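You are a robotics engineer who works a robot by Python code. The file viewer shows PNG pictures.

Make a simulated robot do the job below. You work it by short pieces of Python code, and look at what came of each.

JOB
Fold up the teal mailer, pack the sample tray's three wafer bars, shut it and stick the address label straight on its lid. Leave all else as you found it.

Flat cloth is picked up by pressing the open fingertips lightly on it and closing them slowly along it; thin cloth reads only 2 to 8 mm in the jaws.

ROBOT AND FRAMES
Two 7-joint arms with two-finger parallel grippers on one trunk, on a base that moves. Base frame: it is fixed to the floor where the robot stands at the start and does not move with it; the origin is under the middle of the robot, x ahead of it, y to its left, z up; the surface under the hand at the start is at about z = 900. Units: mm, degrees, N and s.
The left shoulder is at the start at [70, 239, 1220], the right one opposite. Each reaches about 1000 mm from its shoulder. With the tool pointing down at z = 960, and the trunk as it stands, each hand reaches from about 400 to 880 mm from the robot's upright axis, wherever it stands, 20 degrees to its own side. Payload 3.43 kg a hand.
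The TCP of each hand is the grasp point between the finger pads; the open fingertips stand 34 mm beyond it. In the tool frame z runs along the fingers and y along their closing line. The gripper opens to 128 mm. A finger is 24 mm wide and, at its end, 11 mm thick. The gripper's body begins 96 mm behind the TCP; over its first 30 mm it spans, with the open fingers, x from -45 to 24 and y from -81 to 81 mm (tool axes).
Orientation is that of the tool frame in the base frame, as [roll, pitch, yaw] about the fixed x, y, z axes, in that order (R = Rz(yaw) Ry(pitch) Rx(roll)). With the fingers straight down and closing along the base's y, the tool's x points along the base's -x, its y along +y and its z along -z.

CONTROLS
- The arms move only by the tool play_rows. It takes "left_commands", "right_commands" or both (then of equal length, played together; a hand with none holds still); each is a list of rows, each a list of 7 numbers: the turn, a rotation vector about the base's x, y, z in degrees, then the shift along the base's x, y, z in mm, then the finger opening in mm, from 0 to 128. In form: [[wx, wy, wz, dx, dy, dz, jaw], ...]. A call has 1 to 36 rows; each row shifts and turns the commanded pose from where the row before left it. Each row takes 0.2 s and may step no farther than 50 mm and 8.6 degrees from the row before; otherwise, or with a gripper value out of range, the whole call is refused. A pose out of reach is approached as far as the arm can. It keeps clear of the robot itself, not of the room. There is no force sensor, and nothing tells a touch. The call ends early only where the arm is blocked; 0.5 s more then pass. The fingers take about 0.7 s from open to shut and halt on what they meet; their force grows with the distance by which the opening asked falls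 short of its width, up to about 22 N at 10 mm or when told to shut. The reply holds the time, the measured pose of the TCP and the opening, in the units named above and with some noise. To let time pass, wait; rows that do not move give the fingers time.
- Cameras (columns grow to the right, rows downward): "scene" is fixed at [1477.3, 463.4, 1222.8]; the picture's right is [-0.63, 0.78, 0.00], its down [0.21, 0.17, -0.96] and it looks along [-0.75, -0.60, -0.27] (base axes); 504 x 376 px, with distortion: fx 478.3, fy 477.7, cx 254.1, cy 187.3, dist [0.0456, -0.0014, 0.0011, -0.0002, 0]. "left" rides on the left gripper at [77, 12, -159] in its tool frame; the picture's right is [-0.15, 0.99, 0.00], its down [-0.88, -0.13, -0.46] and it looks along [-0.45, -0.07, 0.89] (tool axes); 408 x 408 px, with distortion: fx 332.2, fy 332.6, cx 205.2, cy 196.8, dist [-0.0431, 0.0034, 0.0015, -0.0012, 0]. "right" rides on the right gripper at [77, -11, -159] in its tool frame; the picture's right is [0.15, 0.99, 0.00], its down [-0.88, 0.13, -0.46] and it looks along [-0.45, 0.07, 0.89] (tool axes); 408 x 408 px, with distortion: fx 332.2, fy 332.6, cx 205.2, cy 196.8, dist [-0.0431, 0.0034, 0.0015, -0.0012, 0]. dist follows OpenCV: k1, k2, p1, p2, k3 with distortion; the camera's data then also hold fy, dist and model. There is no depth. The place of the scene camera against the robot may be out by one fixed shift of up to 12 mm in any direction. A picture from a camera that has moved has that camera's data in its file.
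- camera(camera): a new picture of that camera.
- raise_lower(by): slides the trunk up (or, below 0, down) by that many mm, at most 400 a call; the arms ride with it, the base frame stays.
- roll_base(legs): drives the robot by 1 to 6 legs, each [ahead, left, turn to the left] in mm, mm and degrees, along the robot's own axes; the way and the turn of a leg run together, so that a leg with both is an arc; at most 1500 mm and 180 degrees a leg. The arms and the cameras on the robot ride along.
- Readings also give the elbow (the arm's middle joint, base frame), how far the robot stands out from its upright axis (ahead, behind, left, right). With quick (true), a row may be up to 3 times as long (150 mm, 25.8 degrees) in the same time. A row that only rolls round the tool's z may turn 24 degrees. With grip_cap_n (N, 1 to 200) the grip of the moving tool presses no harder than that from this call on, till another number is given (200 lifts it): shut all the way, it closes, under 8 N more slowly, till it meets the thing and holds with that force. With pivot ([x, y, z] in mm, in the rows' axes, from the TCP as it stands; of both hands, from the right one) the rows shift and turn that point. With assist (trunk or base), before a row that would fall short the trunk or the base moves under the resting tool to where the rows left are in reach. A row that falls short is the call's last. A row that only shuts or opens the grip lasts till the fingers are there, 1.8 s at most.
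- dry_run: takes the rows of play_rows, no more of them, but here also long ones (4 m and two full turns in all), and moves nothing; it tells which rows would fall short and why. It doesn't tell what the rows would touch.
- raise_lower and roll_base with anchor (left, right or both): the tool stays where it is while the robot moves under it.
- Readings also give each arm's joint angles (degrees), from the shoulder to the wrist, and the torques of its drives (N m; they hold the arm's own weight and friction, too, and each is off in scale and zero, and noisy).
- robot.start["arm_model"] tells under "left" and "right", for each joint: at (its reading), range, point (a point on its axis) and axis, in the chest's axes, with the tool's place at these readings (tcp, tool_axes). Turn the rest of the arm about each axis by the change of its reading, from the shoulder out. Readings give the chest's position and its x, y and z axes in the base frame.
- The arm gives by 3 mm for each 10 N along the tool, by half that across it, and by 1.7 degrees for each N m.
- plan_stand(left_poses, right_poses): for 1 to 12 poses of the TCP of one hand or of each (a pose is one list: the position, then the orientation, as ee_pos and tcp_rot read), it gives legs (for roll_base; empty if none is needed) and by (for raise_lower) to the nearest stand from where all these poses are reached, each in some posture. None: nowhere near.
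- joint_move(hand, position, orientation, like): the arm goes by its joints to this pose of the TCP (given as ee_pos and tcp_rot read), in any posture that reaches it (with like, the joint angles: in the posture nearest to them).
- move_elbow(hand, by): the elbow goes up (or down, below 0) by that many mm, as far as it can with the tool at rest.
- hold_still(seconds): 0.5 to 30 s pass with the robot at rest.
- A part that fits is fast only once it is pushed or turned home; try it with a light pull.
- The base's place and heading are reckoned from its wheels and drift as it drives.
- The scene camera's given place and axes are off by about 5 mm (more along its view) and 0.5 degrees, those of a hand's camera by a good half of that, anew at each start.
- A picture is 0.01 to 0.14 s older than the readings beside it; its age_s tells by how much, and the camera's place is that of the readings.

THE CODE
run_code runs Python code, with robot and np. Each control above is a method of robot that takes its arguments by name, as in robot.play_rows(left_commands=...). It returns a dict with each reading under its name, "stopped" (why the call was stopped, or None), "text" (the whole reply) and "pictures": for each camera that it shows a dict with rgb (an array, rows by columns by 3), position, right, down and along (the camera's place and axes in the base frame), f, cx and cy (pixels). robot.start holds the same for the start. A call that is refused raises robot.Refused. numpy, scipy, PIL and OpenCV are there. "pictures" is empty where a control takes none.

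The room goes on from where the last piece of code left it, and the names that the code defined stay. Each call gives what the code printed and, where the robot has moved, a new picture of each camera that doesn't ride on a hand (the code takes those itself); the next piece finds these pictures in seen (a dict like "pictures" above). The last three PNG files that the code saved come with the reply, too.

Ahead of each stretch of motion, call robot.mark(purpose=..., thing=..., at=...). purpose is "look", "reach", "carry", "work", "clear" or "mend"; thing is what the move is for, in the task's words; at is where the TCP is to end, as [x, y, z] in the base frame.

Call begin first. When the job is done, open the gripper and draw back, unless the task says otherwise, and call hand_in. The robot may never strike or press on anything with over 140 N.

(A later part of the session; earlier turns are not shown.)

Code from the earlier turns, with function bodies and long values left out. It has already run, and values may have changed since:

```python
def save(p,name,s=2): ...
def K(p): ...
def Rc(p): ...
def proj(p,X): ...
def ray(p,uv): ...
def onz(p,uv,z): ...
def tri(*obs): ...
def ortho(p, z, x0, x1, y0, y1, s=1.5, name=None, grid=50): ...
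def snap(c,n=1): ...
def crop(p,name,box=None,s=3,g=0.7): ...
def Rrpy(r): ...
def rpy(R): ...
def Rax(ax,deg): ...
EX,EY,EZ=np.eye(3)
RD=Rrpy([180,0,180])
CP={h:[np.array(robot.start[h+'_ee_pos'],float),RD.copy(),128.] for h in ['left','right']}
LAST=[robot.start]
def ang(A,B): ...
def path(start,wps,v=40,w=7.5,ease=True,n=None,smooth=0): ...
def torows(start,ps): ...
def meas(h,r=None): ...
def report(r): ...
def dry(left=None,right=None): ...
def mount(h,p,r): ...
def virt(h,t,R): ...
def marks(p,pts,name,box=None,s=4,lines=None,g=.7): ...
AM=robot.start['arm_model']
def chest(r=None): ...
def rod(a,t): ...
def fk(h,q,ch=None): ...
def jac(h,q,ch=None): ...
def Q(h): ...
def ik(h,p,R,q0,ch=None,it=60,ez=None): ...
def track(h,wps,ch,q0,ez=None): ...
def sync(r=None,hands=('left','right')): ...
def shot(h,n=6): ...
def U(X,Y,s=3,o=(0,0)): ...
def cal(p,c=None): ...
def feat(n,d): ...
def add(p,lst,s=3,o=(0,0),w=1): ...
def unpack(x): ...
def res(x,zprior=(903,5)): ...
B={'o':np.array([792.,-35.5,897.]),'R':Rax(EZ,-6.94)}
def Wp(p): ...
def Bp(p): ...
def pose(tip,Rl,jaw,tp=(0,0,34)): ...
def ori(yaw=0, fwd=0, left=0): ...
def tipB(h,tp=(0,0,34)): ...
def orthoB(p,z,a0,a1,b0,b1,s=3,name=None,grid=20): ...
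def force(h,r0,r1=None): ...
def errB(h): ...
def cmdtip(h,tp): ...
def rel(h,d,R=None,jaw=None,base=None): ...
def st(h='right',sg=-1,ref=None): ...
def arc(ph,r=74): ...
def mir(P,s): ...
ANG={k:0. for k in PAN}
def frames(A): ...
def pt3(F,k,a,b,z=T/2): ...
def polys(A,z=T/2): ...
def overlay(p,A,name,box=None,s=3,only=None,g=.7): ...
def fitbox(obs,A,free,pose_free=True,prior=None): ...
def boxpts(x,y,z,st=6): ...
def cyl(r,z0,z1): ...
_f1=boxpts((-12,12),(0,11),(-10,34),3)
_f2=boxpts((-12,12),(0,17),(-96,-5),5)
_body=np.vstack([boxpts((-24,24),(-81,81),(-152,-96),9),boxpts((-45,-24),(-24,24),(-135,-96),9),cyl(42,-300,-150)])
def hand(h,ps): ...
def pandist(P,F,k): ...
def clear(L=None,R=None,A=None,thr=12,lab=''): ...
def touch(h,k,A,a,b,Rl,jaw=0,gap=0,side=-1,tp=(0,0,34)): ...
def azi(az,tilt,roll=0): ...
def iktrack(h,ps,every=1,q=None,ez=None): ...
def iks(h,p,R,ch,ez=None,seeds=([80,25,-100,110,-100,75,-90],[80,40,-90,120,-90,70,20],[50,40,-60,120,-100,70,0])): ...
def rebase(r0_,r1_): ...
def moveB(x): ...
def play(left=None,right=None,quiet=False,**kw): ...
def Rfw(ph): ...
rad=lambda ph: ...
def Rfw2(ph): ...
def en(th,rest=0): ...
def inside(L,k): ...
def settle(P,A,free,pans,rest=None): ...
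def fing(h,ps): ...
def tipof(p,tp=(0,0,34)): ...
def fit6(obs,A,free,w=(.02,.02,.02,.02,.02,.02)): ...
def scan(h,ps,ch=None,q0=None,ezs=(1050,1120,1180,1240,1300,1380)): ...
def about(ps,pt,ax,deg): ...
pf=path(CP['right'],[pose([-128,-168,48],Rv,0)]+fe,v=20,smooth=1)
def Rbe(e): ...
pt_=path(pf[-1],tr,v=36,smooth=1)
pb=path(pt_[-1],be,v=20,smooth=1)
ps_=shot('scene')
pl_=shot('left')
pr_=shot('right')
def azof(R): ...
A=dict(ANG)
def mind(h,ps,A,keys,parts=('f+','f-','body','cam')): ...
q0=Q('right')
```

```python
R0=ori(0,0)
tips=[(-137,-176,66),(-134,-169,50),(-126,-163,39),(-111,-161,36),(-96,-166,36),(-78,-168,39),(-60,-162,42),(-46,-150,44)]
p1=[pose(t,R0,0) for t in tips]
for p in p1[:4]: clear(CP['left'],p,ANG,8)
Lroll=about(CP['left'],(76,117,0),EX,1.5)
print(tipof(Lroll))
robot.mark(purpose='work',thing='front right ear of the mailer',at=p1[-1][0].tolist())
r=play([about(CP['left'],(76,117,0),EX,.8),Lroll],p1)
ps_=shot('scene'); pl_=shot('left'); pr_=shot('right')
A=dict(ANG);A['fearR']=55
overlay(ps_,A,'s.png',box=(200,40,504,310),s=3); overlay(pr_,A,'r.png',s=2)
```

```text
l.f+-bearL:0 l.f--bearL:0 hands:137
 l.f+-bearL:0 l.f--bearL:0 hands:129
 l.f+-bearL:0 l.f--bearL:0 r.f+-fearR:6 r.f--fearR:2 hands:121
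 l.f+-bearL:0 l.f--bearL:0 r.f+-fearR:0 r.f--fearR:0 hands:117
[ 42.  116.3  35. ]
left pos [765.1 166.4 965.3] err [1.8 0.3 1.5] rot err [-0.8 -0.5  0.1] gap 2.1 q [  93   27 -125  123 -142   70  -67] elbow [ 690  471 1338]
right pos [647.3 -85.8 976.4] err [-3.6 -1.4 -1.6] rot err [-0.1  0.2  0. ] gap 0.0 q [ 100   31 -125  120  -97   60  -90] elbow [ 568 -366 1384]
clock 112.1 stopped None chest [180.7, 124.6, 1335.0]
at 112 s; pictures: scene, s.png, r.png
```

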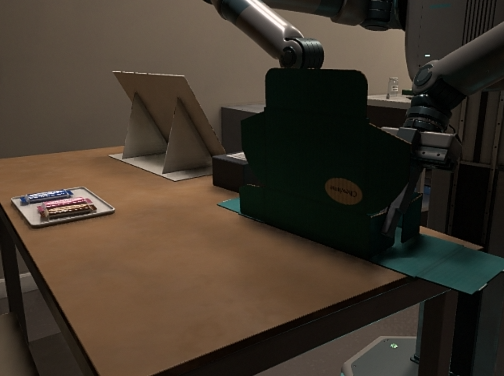

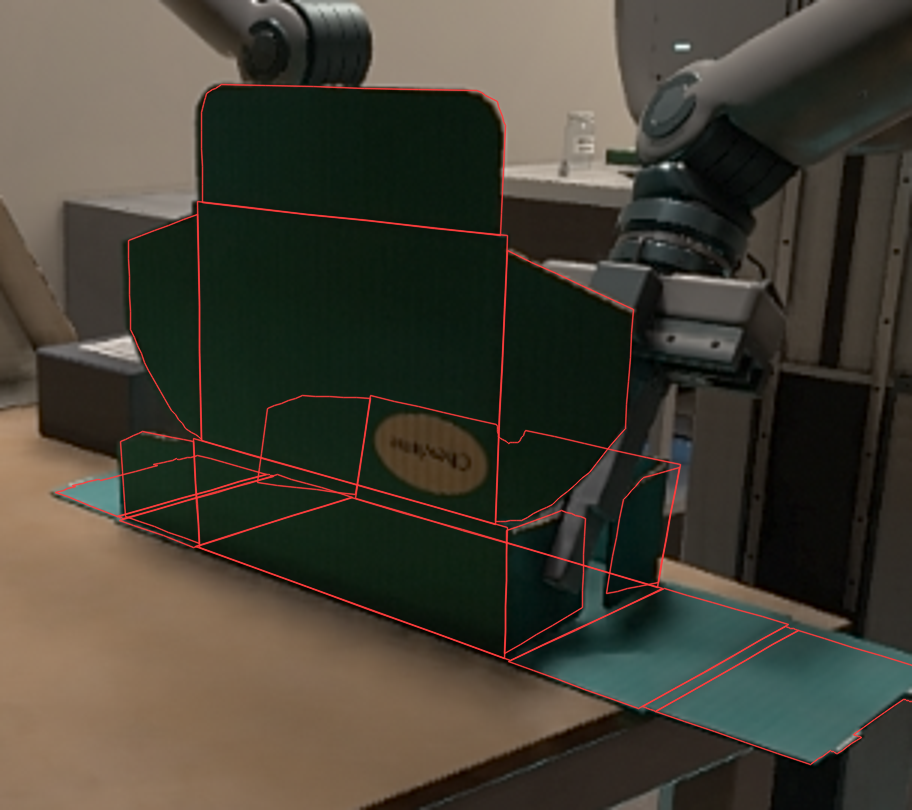

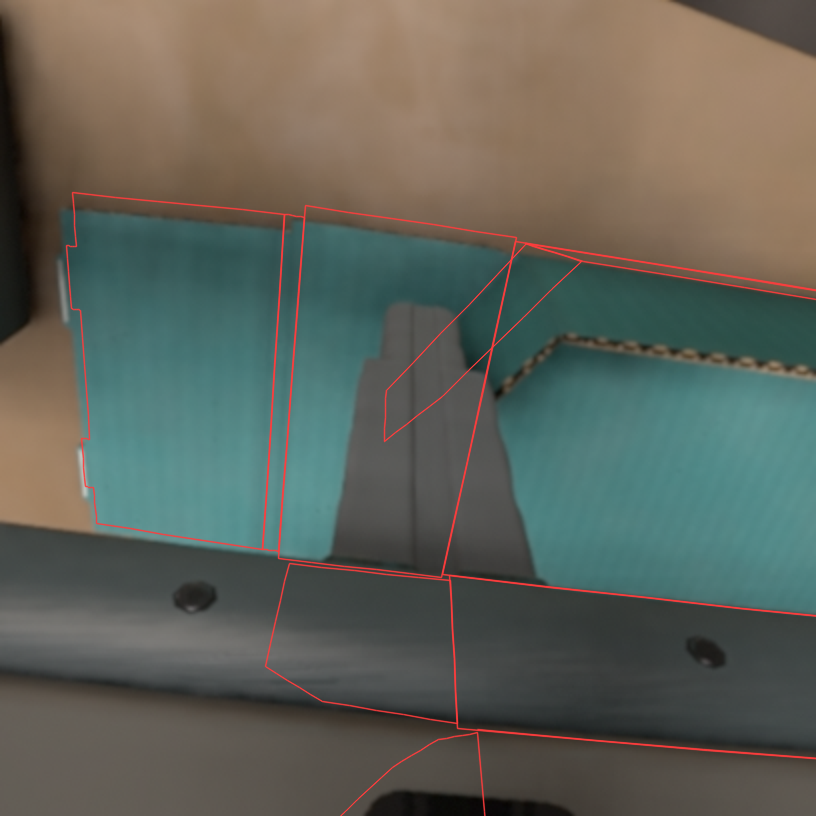

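```python
crop(pr_,'r.png',box=(200,100,408,260),s=5)
crop(ps_,'s.png',box=(360,170,470,270),s=8)
obs=[(pr_,'inR',-71,-274.5,U(63,208,2)),(pr_,'front',-150.8,-116.8,U(563,338,2)),(pr_,'outR',-78,-194.5,U(303,219,2))]
x=fit6(obs,A,['front'],w=(.1,.1,1,1,1,.1))
```

```text
shift [ 3.5 -0.9  0.1] rpy [-0.7  0.1  0.3] {'front': 91.6} res [ 1.1 -0.1  0.5  0.1 -1.8 -0.1]
at 112 s; pictures: r.png, s.png
```

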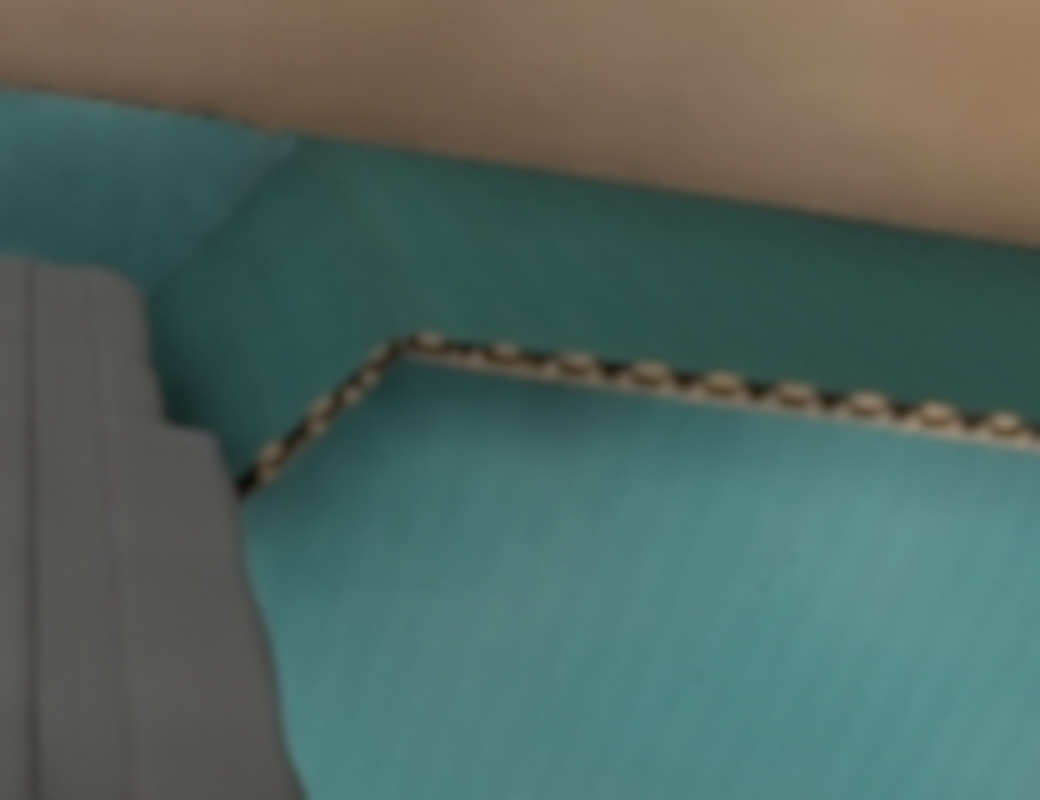

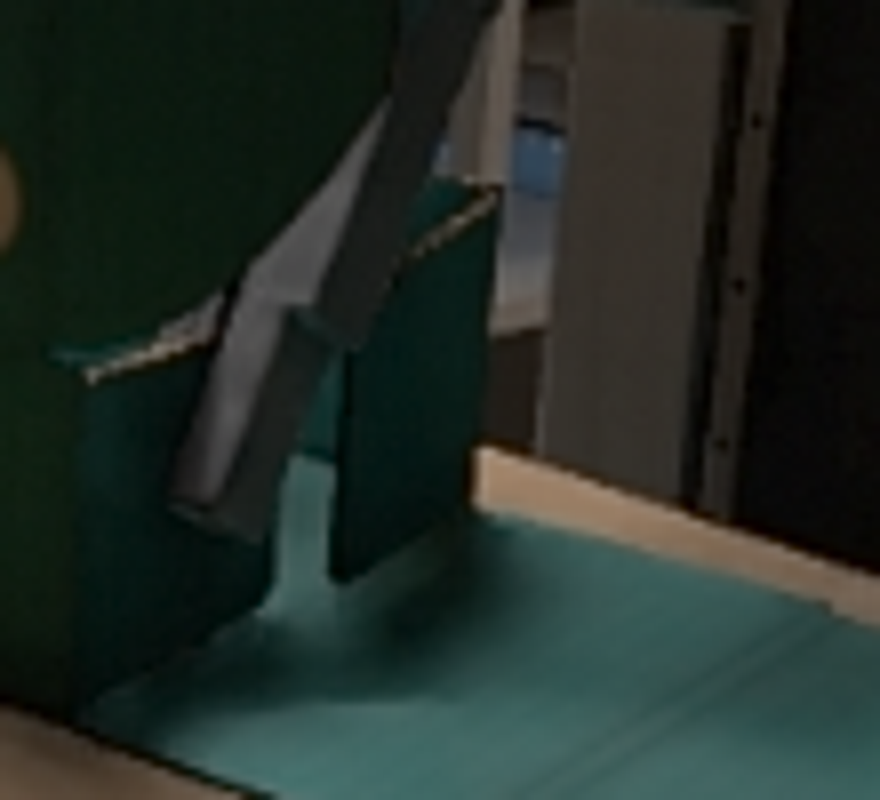

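```python
tips=[(-37,-138,46),(-31,-118,47),(-33,-98,47),(-42,-83,46),(-51,-73,44)]
p1=[pose(t,R0,0) for t in tips]
robot.mark(purpose='work',thing='front right ear of the mailer',at=p1[-1][0].tolist())
r=play(None,p1)
ps_=shot('scene'); pl_=shot('left'); pr_=shot('right')
A=dict(ANG);A['fearR']=158
overlay(ps_,A,'s.png',box=(200,40,504,310),s=3); overlay(pr_,A,'r.png',s=2)
```

```text
left pos [765.2 166.5 965.2] err [1.9 0.4 1.4] rot err [-0.8 -0.6 -0. ] gap 2.1 q [  93   27 -125  123 -142   70  -67] elbow [ 692  470 1340]
right pos [657.4  -5.7 975.2] err [-1.1  2.  -2.8] rot err [-0.1  0.   0.1] gap 0.0 q [  98   20 -121  116  -96   61  -83] elbow [ 606 -294 1382]
clock 113.7 stopped None chest [182.7, 125.4, 1337.2]
at 114 s; pictures: scene, s.png, r.png
```

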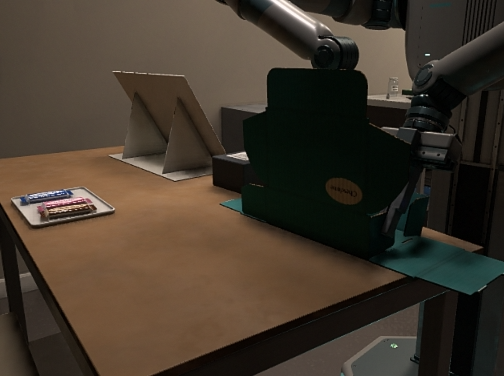

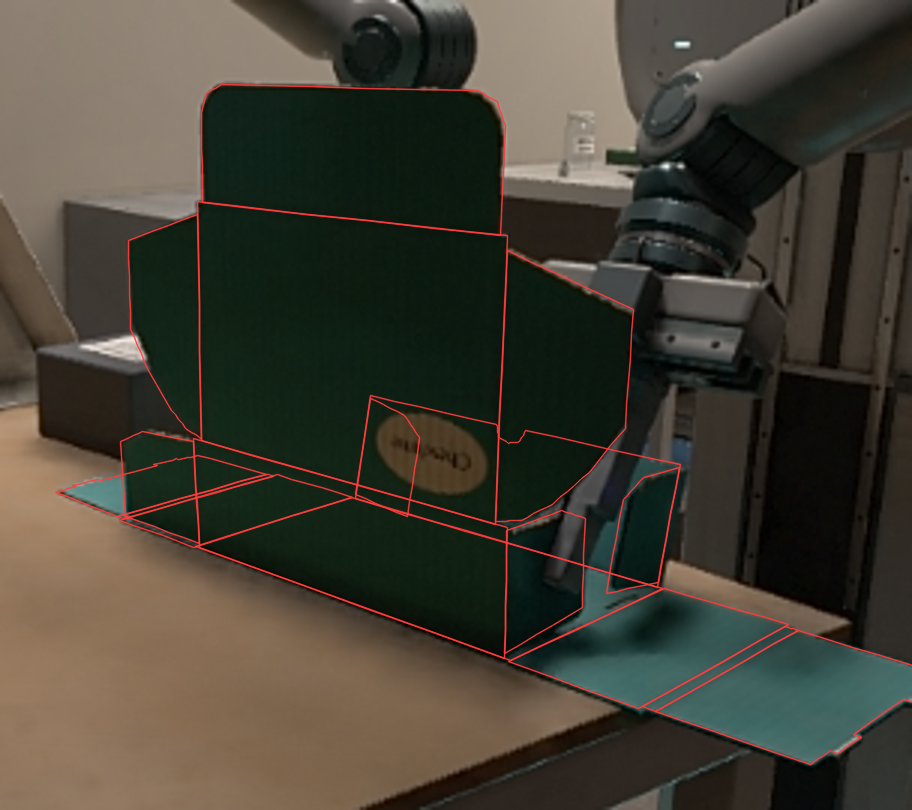

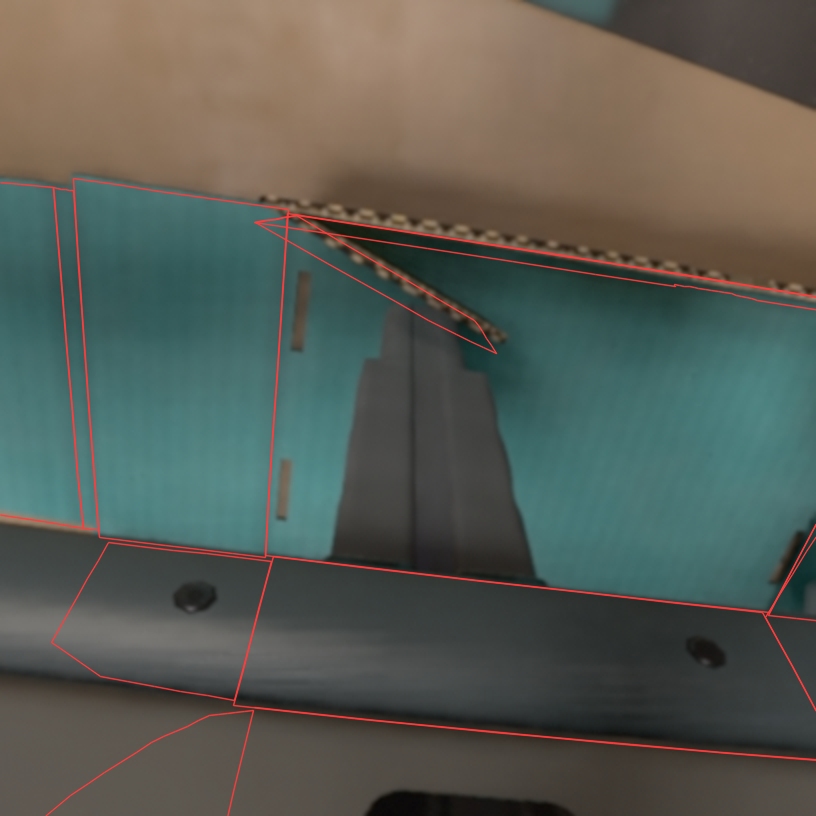

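```python
def sweep_pose(h,k,A,r,Rl,ztip,zc=60,gap=0,sgn=1,hinge=None):
    F=frames(A);R,t=F[k]; s=1 if k[-1]=='L' else -1; f=1 if k[0]=='b' else -1
    c=pt3(F,k,f*(76.5+zc),s*(116.8+r)); n=-R[:,2].copy(); n[2]=0; n/=np.linalg.norm(n); z=Rl[:,2]
    for off in np.arange(45,0,-.5):
        x=c+n*off; tip=x+z*(ztip-x[2])/z[2]; ps=pose(tip,Rl,0)
        if mind(h,ps,A,[k],('f+','f-'))<=gap+.3: break
    return ps
A=dict(ANG);A['fearR']=80;A['front']=79
pb=[]
for ph,r_,az,tl,net,zt in [(0,66,30,44,8,42),(14,64,30,44,8,40),(30,60,28,41,6,39),(48,55,26,36,4,39),(66,50,22,29,2,40),(84,47,18,22,0,41),(102,46,14,19,0,41),(120,46,10,18,0,41),(136,46,8,18,0,41),(150,46,6,18,0,41),(161,46,6,18,0,41)]:
    A['bearR']=ph; p=sweep_pose('right','bearR',A,r_,azi(az,tl,net-az),zt,gap=6 if ph==0 else 0); pb.append(p)
    print(ph,np.round(tipof(p)),end=' '); clear(CP['left'],p,A,14)
A['bearR']=0
Rs=azi(30,44,-22); t0=tipof(pb[0]); zt=Rs[:,2]
wp=[pose((-40,-88,62),R0,0),pose((-26,-108,88),azi(30,5,-29),0),pose((10,-160,102),azi(30,22,-26),0),pose(t0-zt*85+[0,0,5],Rs,0),pose(t0-zt*40+[0,0,3],Rs,0),pb[0]]
pt_=path(CP['right'],wp,v=38,w=7.5,smooth=1)
for p in pt_: print(np.round(tipof(p)),end=' '); clear(None,p,A,14)
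iktrack('right',pt_+pb,2)
dry(None,pt_+pb)
```

```text
0 [ 127. -174.   42.]  l.f+-bearL:0 l.f--bearL:0 r.f+-bearR:6 r.f--bearR:11 hands:177
14 [ 105. -174.   40.]  l.f+-bearL:0 l.f--bearL:0 r.f+-bearR:0 r.f--bearR:7 hands:175
30 [  89. -170.   39.]  l.f+-bearL:0 l.f--bearL:0 r.f+-bearR:0 r.f--bearR:10 hands:166
48 [  72. -163.   39.]  l.f+-bearL:0 l.f--bearL:0 r.f+-bearR:0 r.f--bearR:14 hands:150
66 [  54. -147.   40.]  l.f+-bearL:0 l.f--bearL:0 r.f+-bearR:0 r.f--bearR:10 hands:123
84 [  45. -134.   41.]  l.f+-bearL:0 l.f--bearL:0 r.f+-bearR:0 r.f--bearR:11 hands:100
102 [  40. -123.   41.]  l.f+-bearL:0 l.f--bearL:0 r.f+-bearR:0 r.f--bearR:11 hands:84
120 [  37. -112.   41.]  l.f+-bearL:0 l.f--bearL:0 r.f+-bearR:0 r.f--bearR:10 hands:69
136 [ 39. -99.  41.]  l.f+-bearL:0 l.f--bearL:0 r.f+-bearR:0 r.f--bearR:8 hands:56
150 [ 44. -88.  41.]  l.f+-bearL:0 l.f--bearL:0 r.f+-bearR:0 r.f--bearR:5 hands:43
161 [ 50. -80.  41.]  l.f+-bearL:0 l.f--bearL:0 r.f+-bearR:0 r.f--bearR:4 hands:35
[-42. -86.  59.]  
[ -30. -103.   78.]  r.f--fearR:9
[ -15. -124.   91.]  
[  -0. -144.   97.]  
[  16. -162.  101.]  
[  36. -177.  104.]  
[  56. -190.  106.]  
[  77. -196.  101.]  
[  96. -191.   81.]  r.f+-bearR:13
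[ 114. -181.   58.]  r.f+-bearR:9 r.f--bearR:12
[ 127. -174.   42.]  r.f+-bearR:6 r.f--bearR:11
r 0 e0 [  99   23 -120  115  -93   62  -87] [ 598 -313 1388]
r 2 e0 [ 102   33 -120  122 -104   60  -87] [ 558 -373 1402]
r 4 e0 [ 101   44 -120  128 -122   56  -87] [ 504 -437 1383]
r 6 e0 [  95   53 -118  129 -141   49  -88] [ 452 -479 1346]
r 8 e0 [  86   54 -114  122 -152   43  -88] [ 448 -481 1307]
r 10 e0 [  80   49 -111  114 -153   41  -88] [ 472 -459 1276]
r 12 e0 [  77   51 -108  118 -155   44  -88] [ 459 -466 1263]
r 14 e0 [  79   48 -108  122 -146   55  -87] [ 480 -452 1269]
r 16 e0 [  84   38 -107  119 -127   67  -87] [ 536 -404 1291]
r 18 e0 [  85   33 -107  117 -122   72  -86] [ 563 -371 1294]
r 20 e0 [  85   29 -106  114 -121   74  -85] [ 579 -346 1292]
r 21 e0 [  85   28 -106  112 -120   74  -86] [ 584 -339 1292]
every row is in reach
at 114 s; pictures: scene
```

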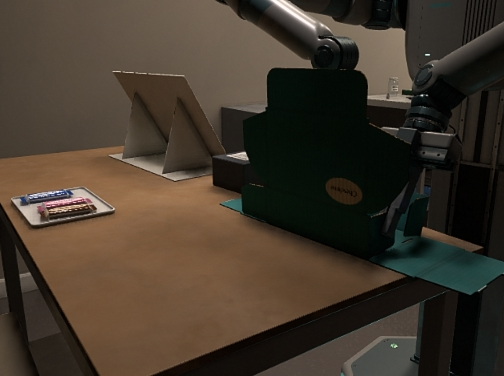

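```python
robot.mark(purpose='reach',thing='back right ear of the mailer',at=pb[0][0].tolist())
r=play(None,pt_[:8])
ps_=shot('scene'); pl_=shot('left'); pr_=shot('right')
A=dict(ANG);A['fearR']=80;A['front']=79
overlay(ps_,A,'s.png',box=(200,40,504,310),s=3); overlay(pr_,A,'r.png',s=2)
```

```text
left pos [765.  166.1 965.2] err [1.7 0.  1.4] rot err [-0.7 -0.5  0. ] gap 2.1 q [  93   27 -125  123 -142   70  -67] elbow [ 692  470 1340]
right pos [ 739.4 -160.8 1023.6] err [-3.  -2.3 -2. ] rot err [-0.2  0.   0.1] gap 0.0 q [  91   56 -117  128 -152   45  -86] elbow [ 433 -491 1325]
clock 115.8 stopped None chest [181.7, 123.6, 1337.1]
at 116 s; pictures: scene, s.png, r.png
```

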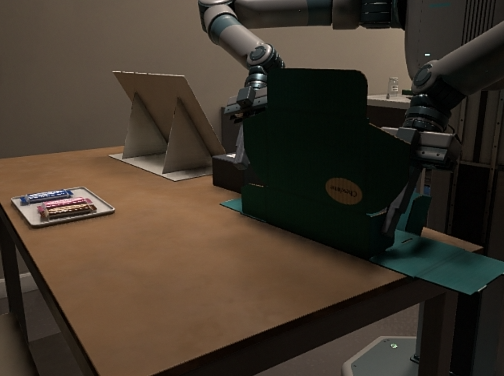

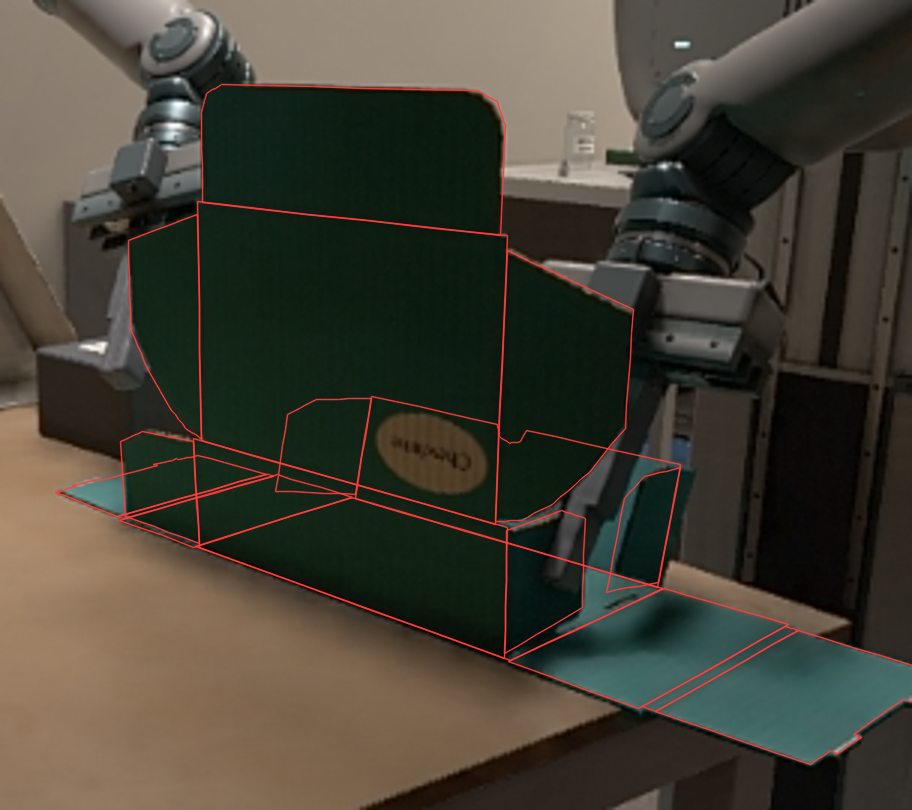

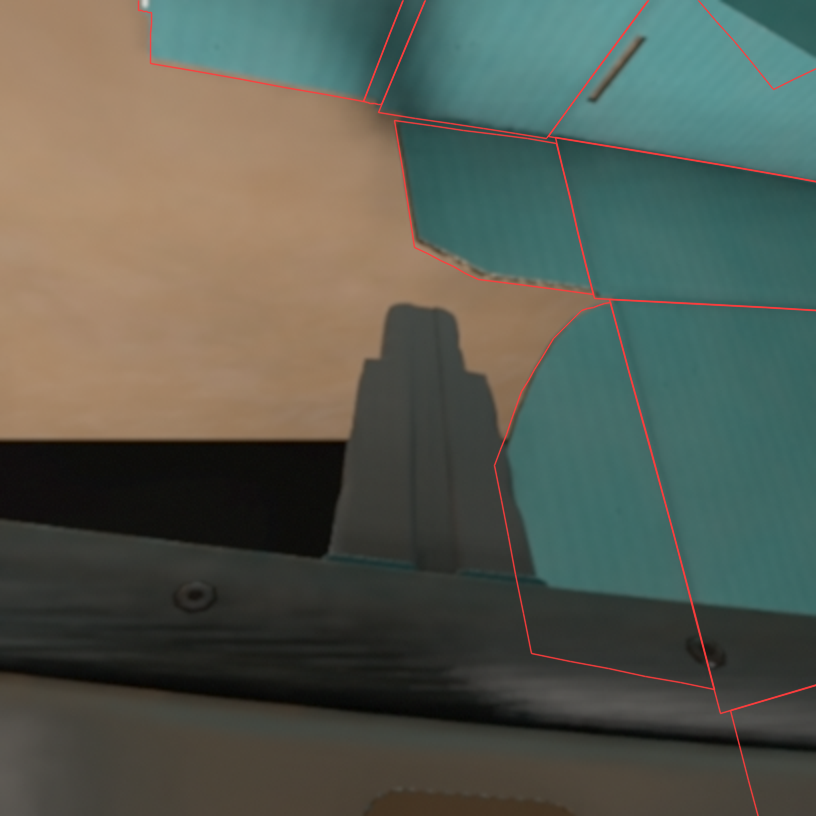

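```python
r=play(None,pt_[8:],quiet=True)
robot.mark(purpose='work',thing='back right ear of the mailer',at=pb[-1][0].tolist())
r=play(None,pb[1:5])
ps_=shot('scene'); pl_=shot('left'); pr_=shot('right')
A=dict(ANG);A['fearR']=80;A['front']=72;A['bearR']=66
overlay(ps_,A,'s.png',box=(200,40,504,310),s=3); overlay(pr_,A,'r.png',s=2)
```

```text
left pos [764.5 166.7 964.9] err [1.2 0.6 1.1] rot err [-0.8 -0.5 -0.1] gap 2.1 q [  93   27 -125  123 -142   70  -67] elbow [ 692  470 1340]
right pos [ 730.4 -102.2  965.6] err [-3.7 -1.  -4.1] rot err [0.  0.3 0.1] gap 0.0 q [  86   42 -114  123 -138   60  -82] elbow [ 518 -424 1300]
clock 118.6 stopped None chest [182.1, 123.5, 1337.3]
at 119 s; pictures: scene, s.png, r.png
```

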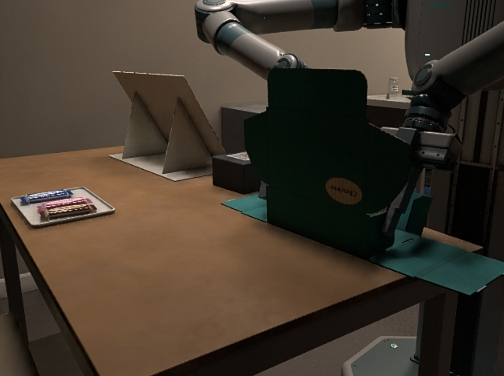

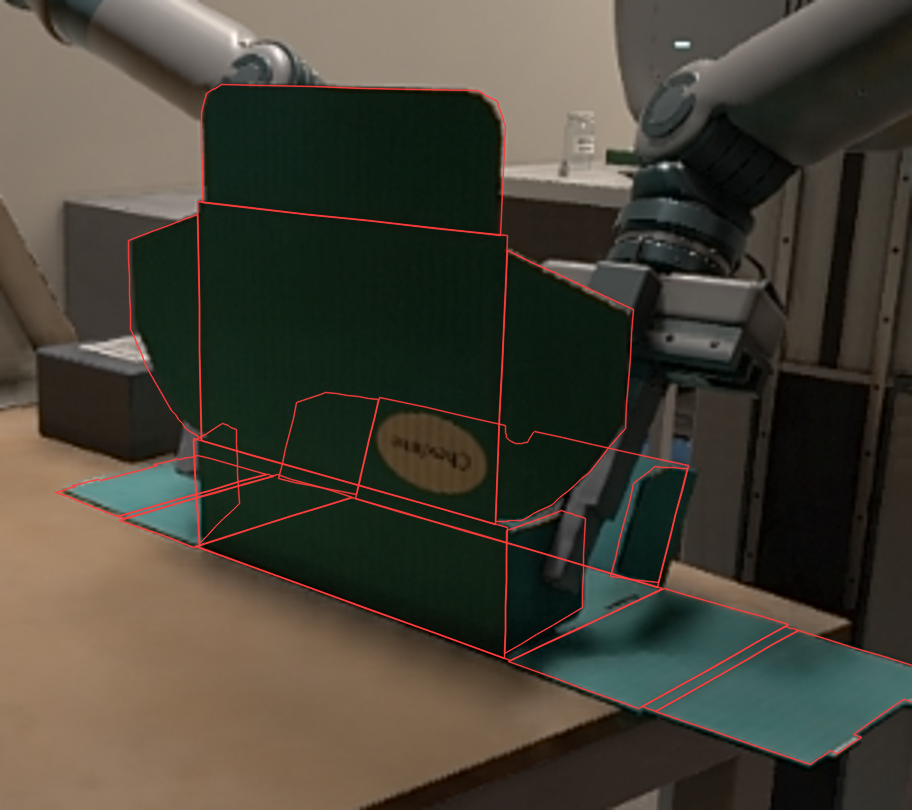

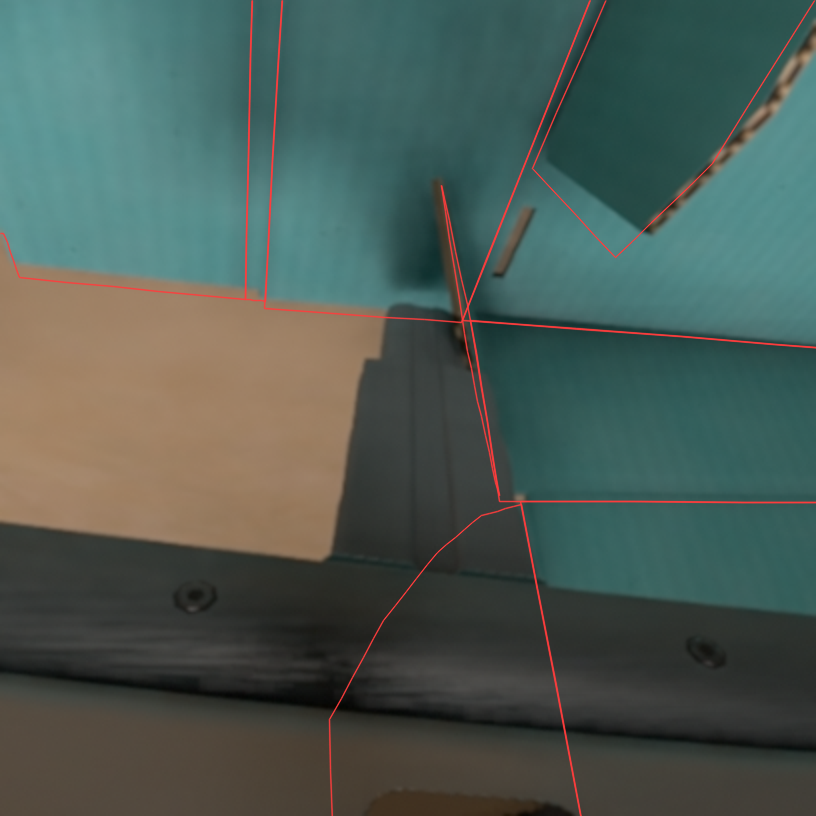

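```python
p1=[rel('right',(1.5,0,0),base=p) for p in pb[5:]]
r=play(None,p1)
ps_=shot('scene'); pl_=shot('left'); pr_=shot('right')
A=dict(ANG);A['fearR']=82;A['front']=67;A['bearR']=160
overlay(ps_,A,'s.png',box=(200,40,504,310),s=3); overlay(pr_,A,'r.png',s=2); overlay(pl_,A,'l.png',s=2)
```

```text
left pos [764.6 167.  964.9] err [1.3 0.9 1.1] rot err [-0.8 -0.6 -0.1] gap 2.1 q [  93   27 -125  123 -142   70  -68] elbow [ 692  470 1340]
right pos [745.8 -29.2 970.8] err [-2.5  1.8 -2.5] rot err [0.1 0.3 0.3] gap 0.0 q [  89   26 -112  113 -119   69  -83] elbow [ 590 -331 1321]
clock 120.4 stopped None chest [182.5, 123.1, 1337.5]
at 120 s; pictures: scene, s.png, r.png, l.png
```

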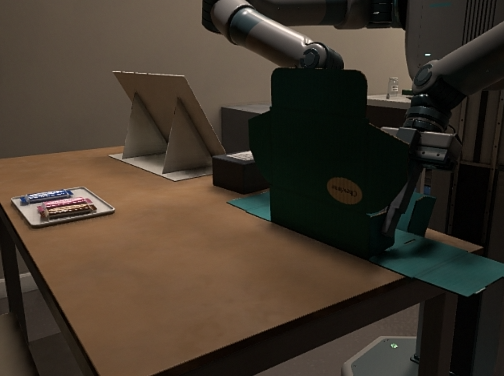

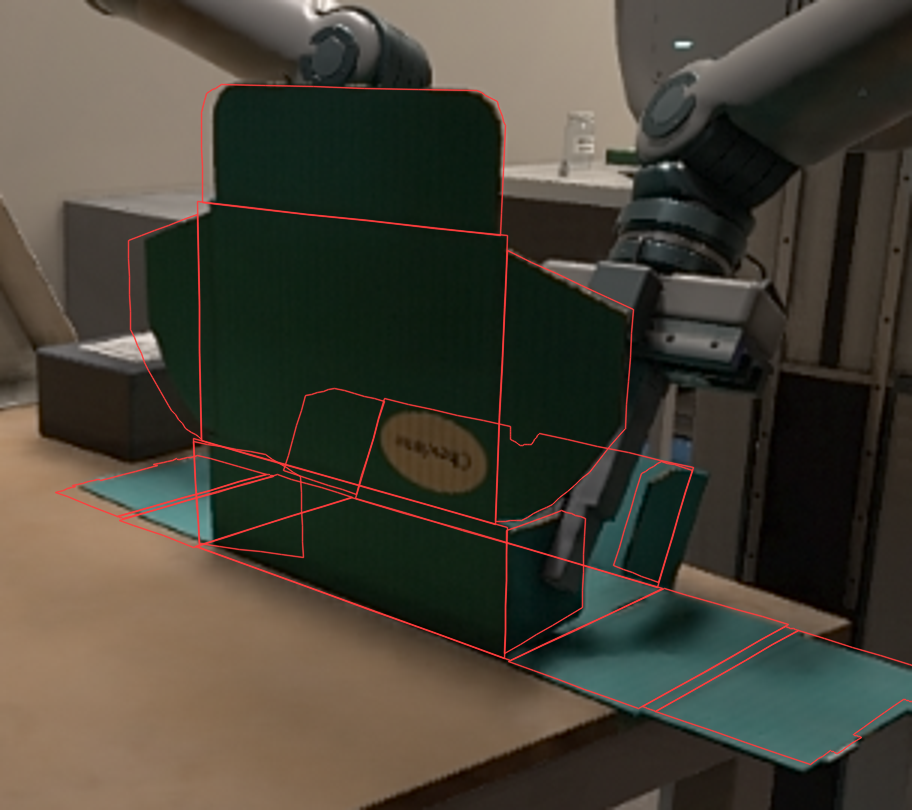

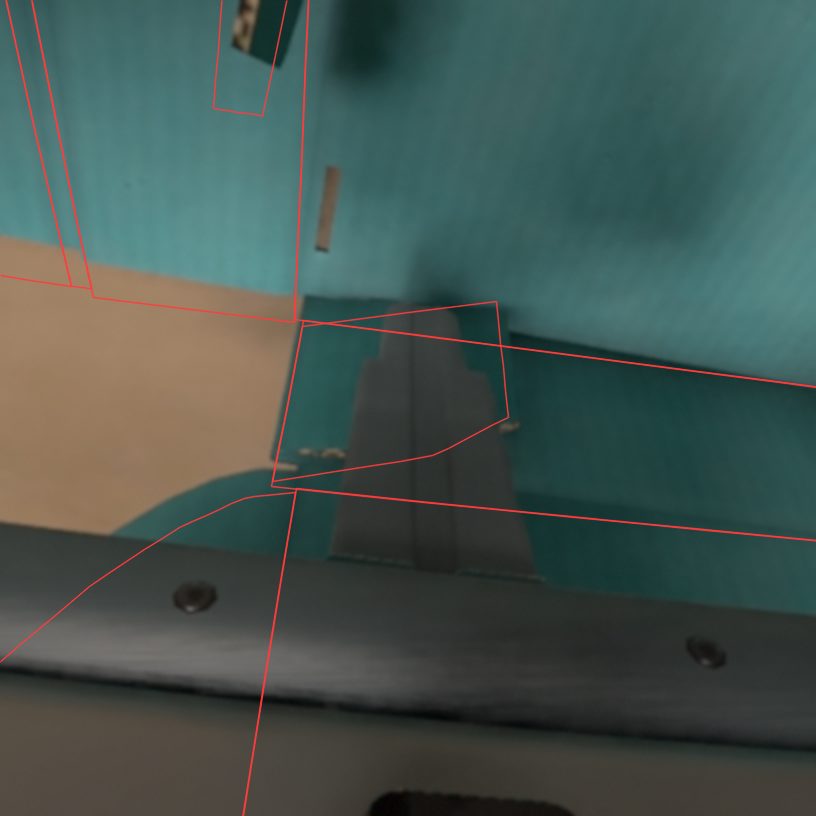

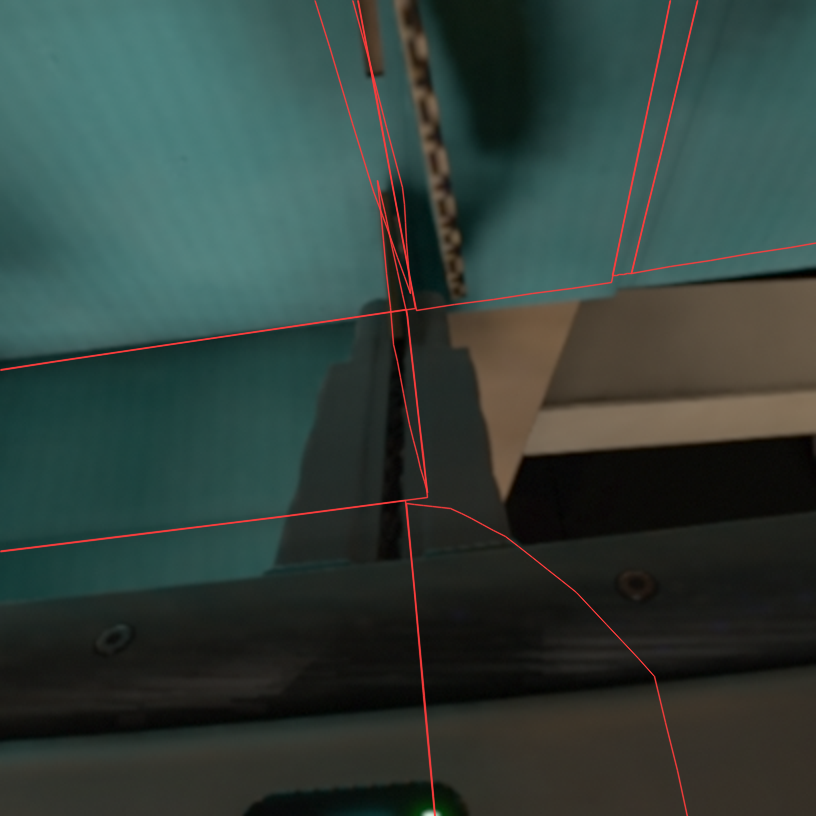

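```python
O=(200,40)
obs=[(pr_,'base',40.35,-114.2,U(327.5,209,2)),(pr_,'back',150.8,-116.8,U(273,462,2)),(pl_,'outL',78,194.5,U(615,297,2)),(pl_,'base',56,114.2,U(375,75,2)),
(ps_,'inR',71,-274.5,U(79,488,3,O)),(ps_,'inL',71,274.5,U(808,769,3,O)),(ps_,'front',-150.8,116.8,U(708,473,3,O)),(ps_,'lid',299.3,109.5,U(503,236,3,O)),(ps_,'lid',299.3,-109.5,U(210,204,3,O)),(ps_,'base',76.5,-116.8,U(212,543,3,O)),(ps_,'base',76.5,116.8,U(507,657,3,O))]
x=fit6(obs,A,['front','back','lid','outL'],w=(.02,.02,.5,.5,.5,.02))
Bold=dict(B)
moveB([x[0],x[1],x[5]])
ANG.update(front=x[6],back=x[7],lid=x[8],fearR=84,bearR=170,fearL=80)
overlay(ps_,ANG,'s.png',box=(200,40,504,310),s=3); overlay(pr_,ANG,'r.png',s=2); overlay(pl_,ANG,'l.png',s=2)
print(tipB('left'),tipB('right'))
```

```text
shift [-21.7  -1.8  -4.1] rpy [-5.2  8.4  0.6] {'front': 66.4, 'back': 84.1, 'lid': 7.2, 'outL': 24.1} res [ -5.6 -11.6  12.   -3.   -6.4 -29.5  -1.8  51.3  -2.4  -4.7   2.  -24.9   0.4  -3.   10.5  21.6   0.4   5.9   2.7   1.4   6.6  10.5]
B [699.1  57.7 900. ] -8.8
[ 66.4 118.1  36.3] [ 69.7 -77.7  38.4]
at 120 s; pictures: s.png, r.png, l.png
```

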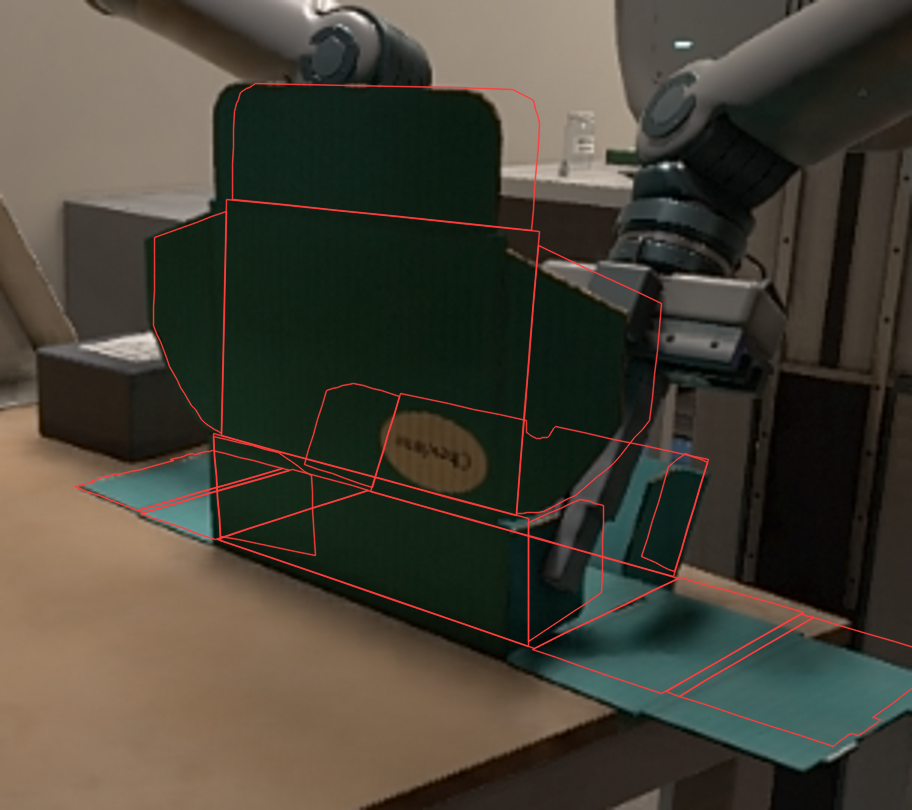

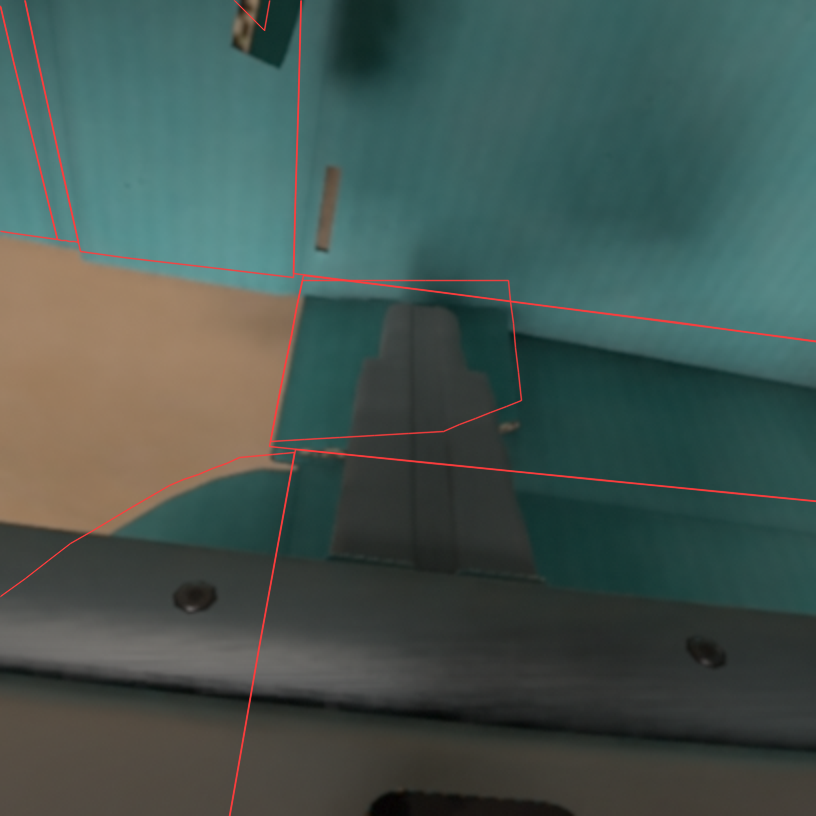

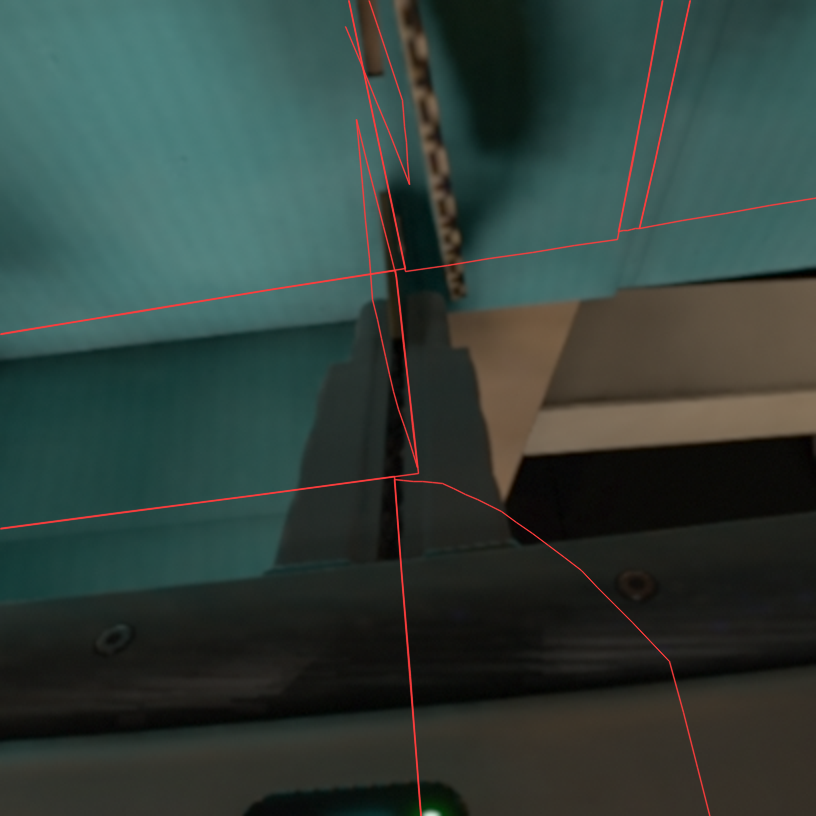

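```python
B.update(Bold)
obs[3]=(pl_,'base',-24.7,114.2,U(375,75,2))
A=dict(ANG);A.update(back=86,lid=2.5)
x=fit6(obs,A,['front','back','lid','outL'],w=(.02,.02,.5,.5,.5,.02))
moveB([x[0],x[1],x[5]])
ANG.update(front=x[6],back=x[7],lid=x[8],fearR=84,bearR=170,fearL=80)
overlay(ps_,ANG,'s.png',box=(200,40,504,310),s=3); overlay(pr_,ANG,'r.png',s=2); overlay(pl_,ANG,'l.png',s=2)
print(tipB('left'),tipB('right'))
```

```text
shift [-4.3  5.9  0.2] rpy [ 0.6 -0.1 -3.2] {'front': 66.1, 'back': 85.3, 'lid': 3.4, 'outL': -0.1} res [ 0.9  0.4  0.8  0.2 -1.1 -0.1 -0.  -0.8 -0.3  0.7 -1.6 -0.5  0.5 -1.   0.1 -1.1 -0.4 -0.9  0.3  0.8 -0.9  0.2]
B [717.5  62.5 900. ] -12.6
[ 41.5 113.6  36.3] [ 57.8 -81.6  38.4]
at 120 s; pictures: s.png, r.png, l.png
```

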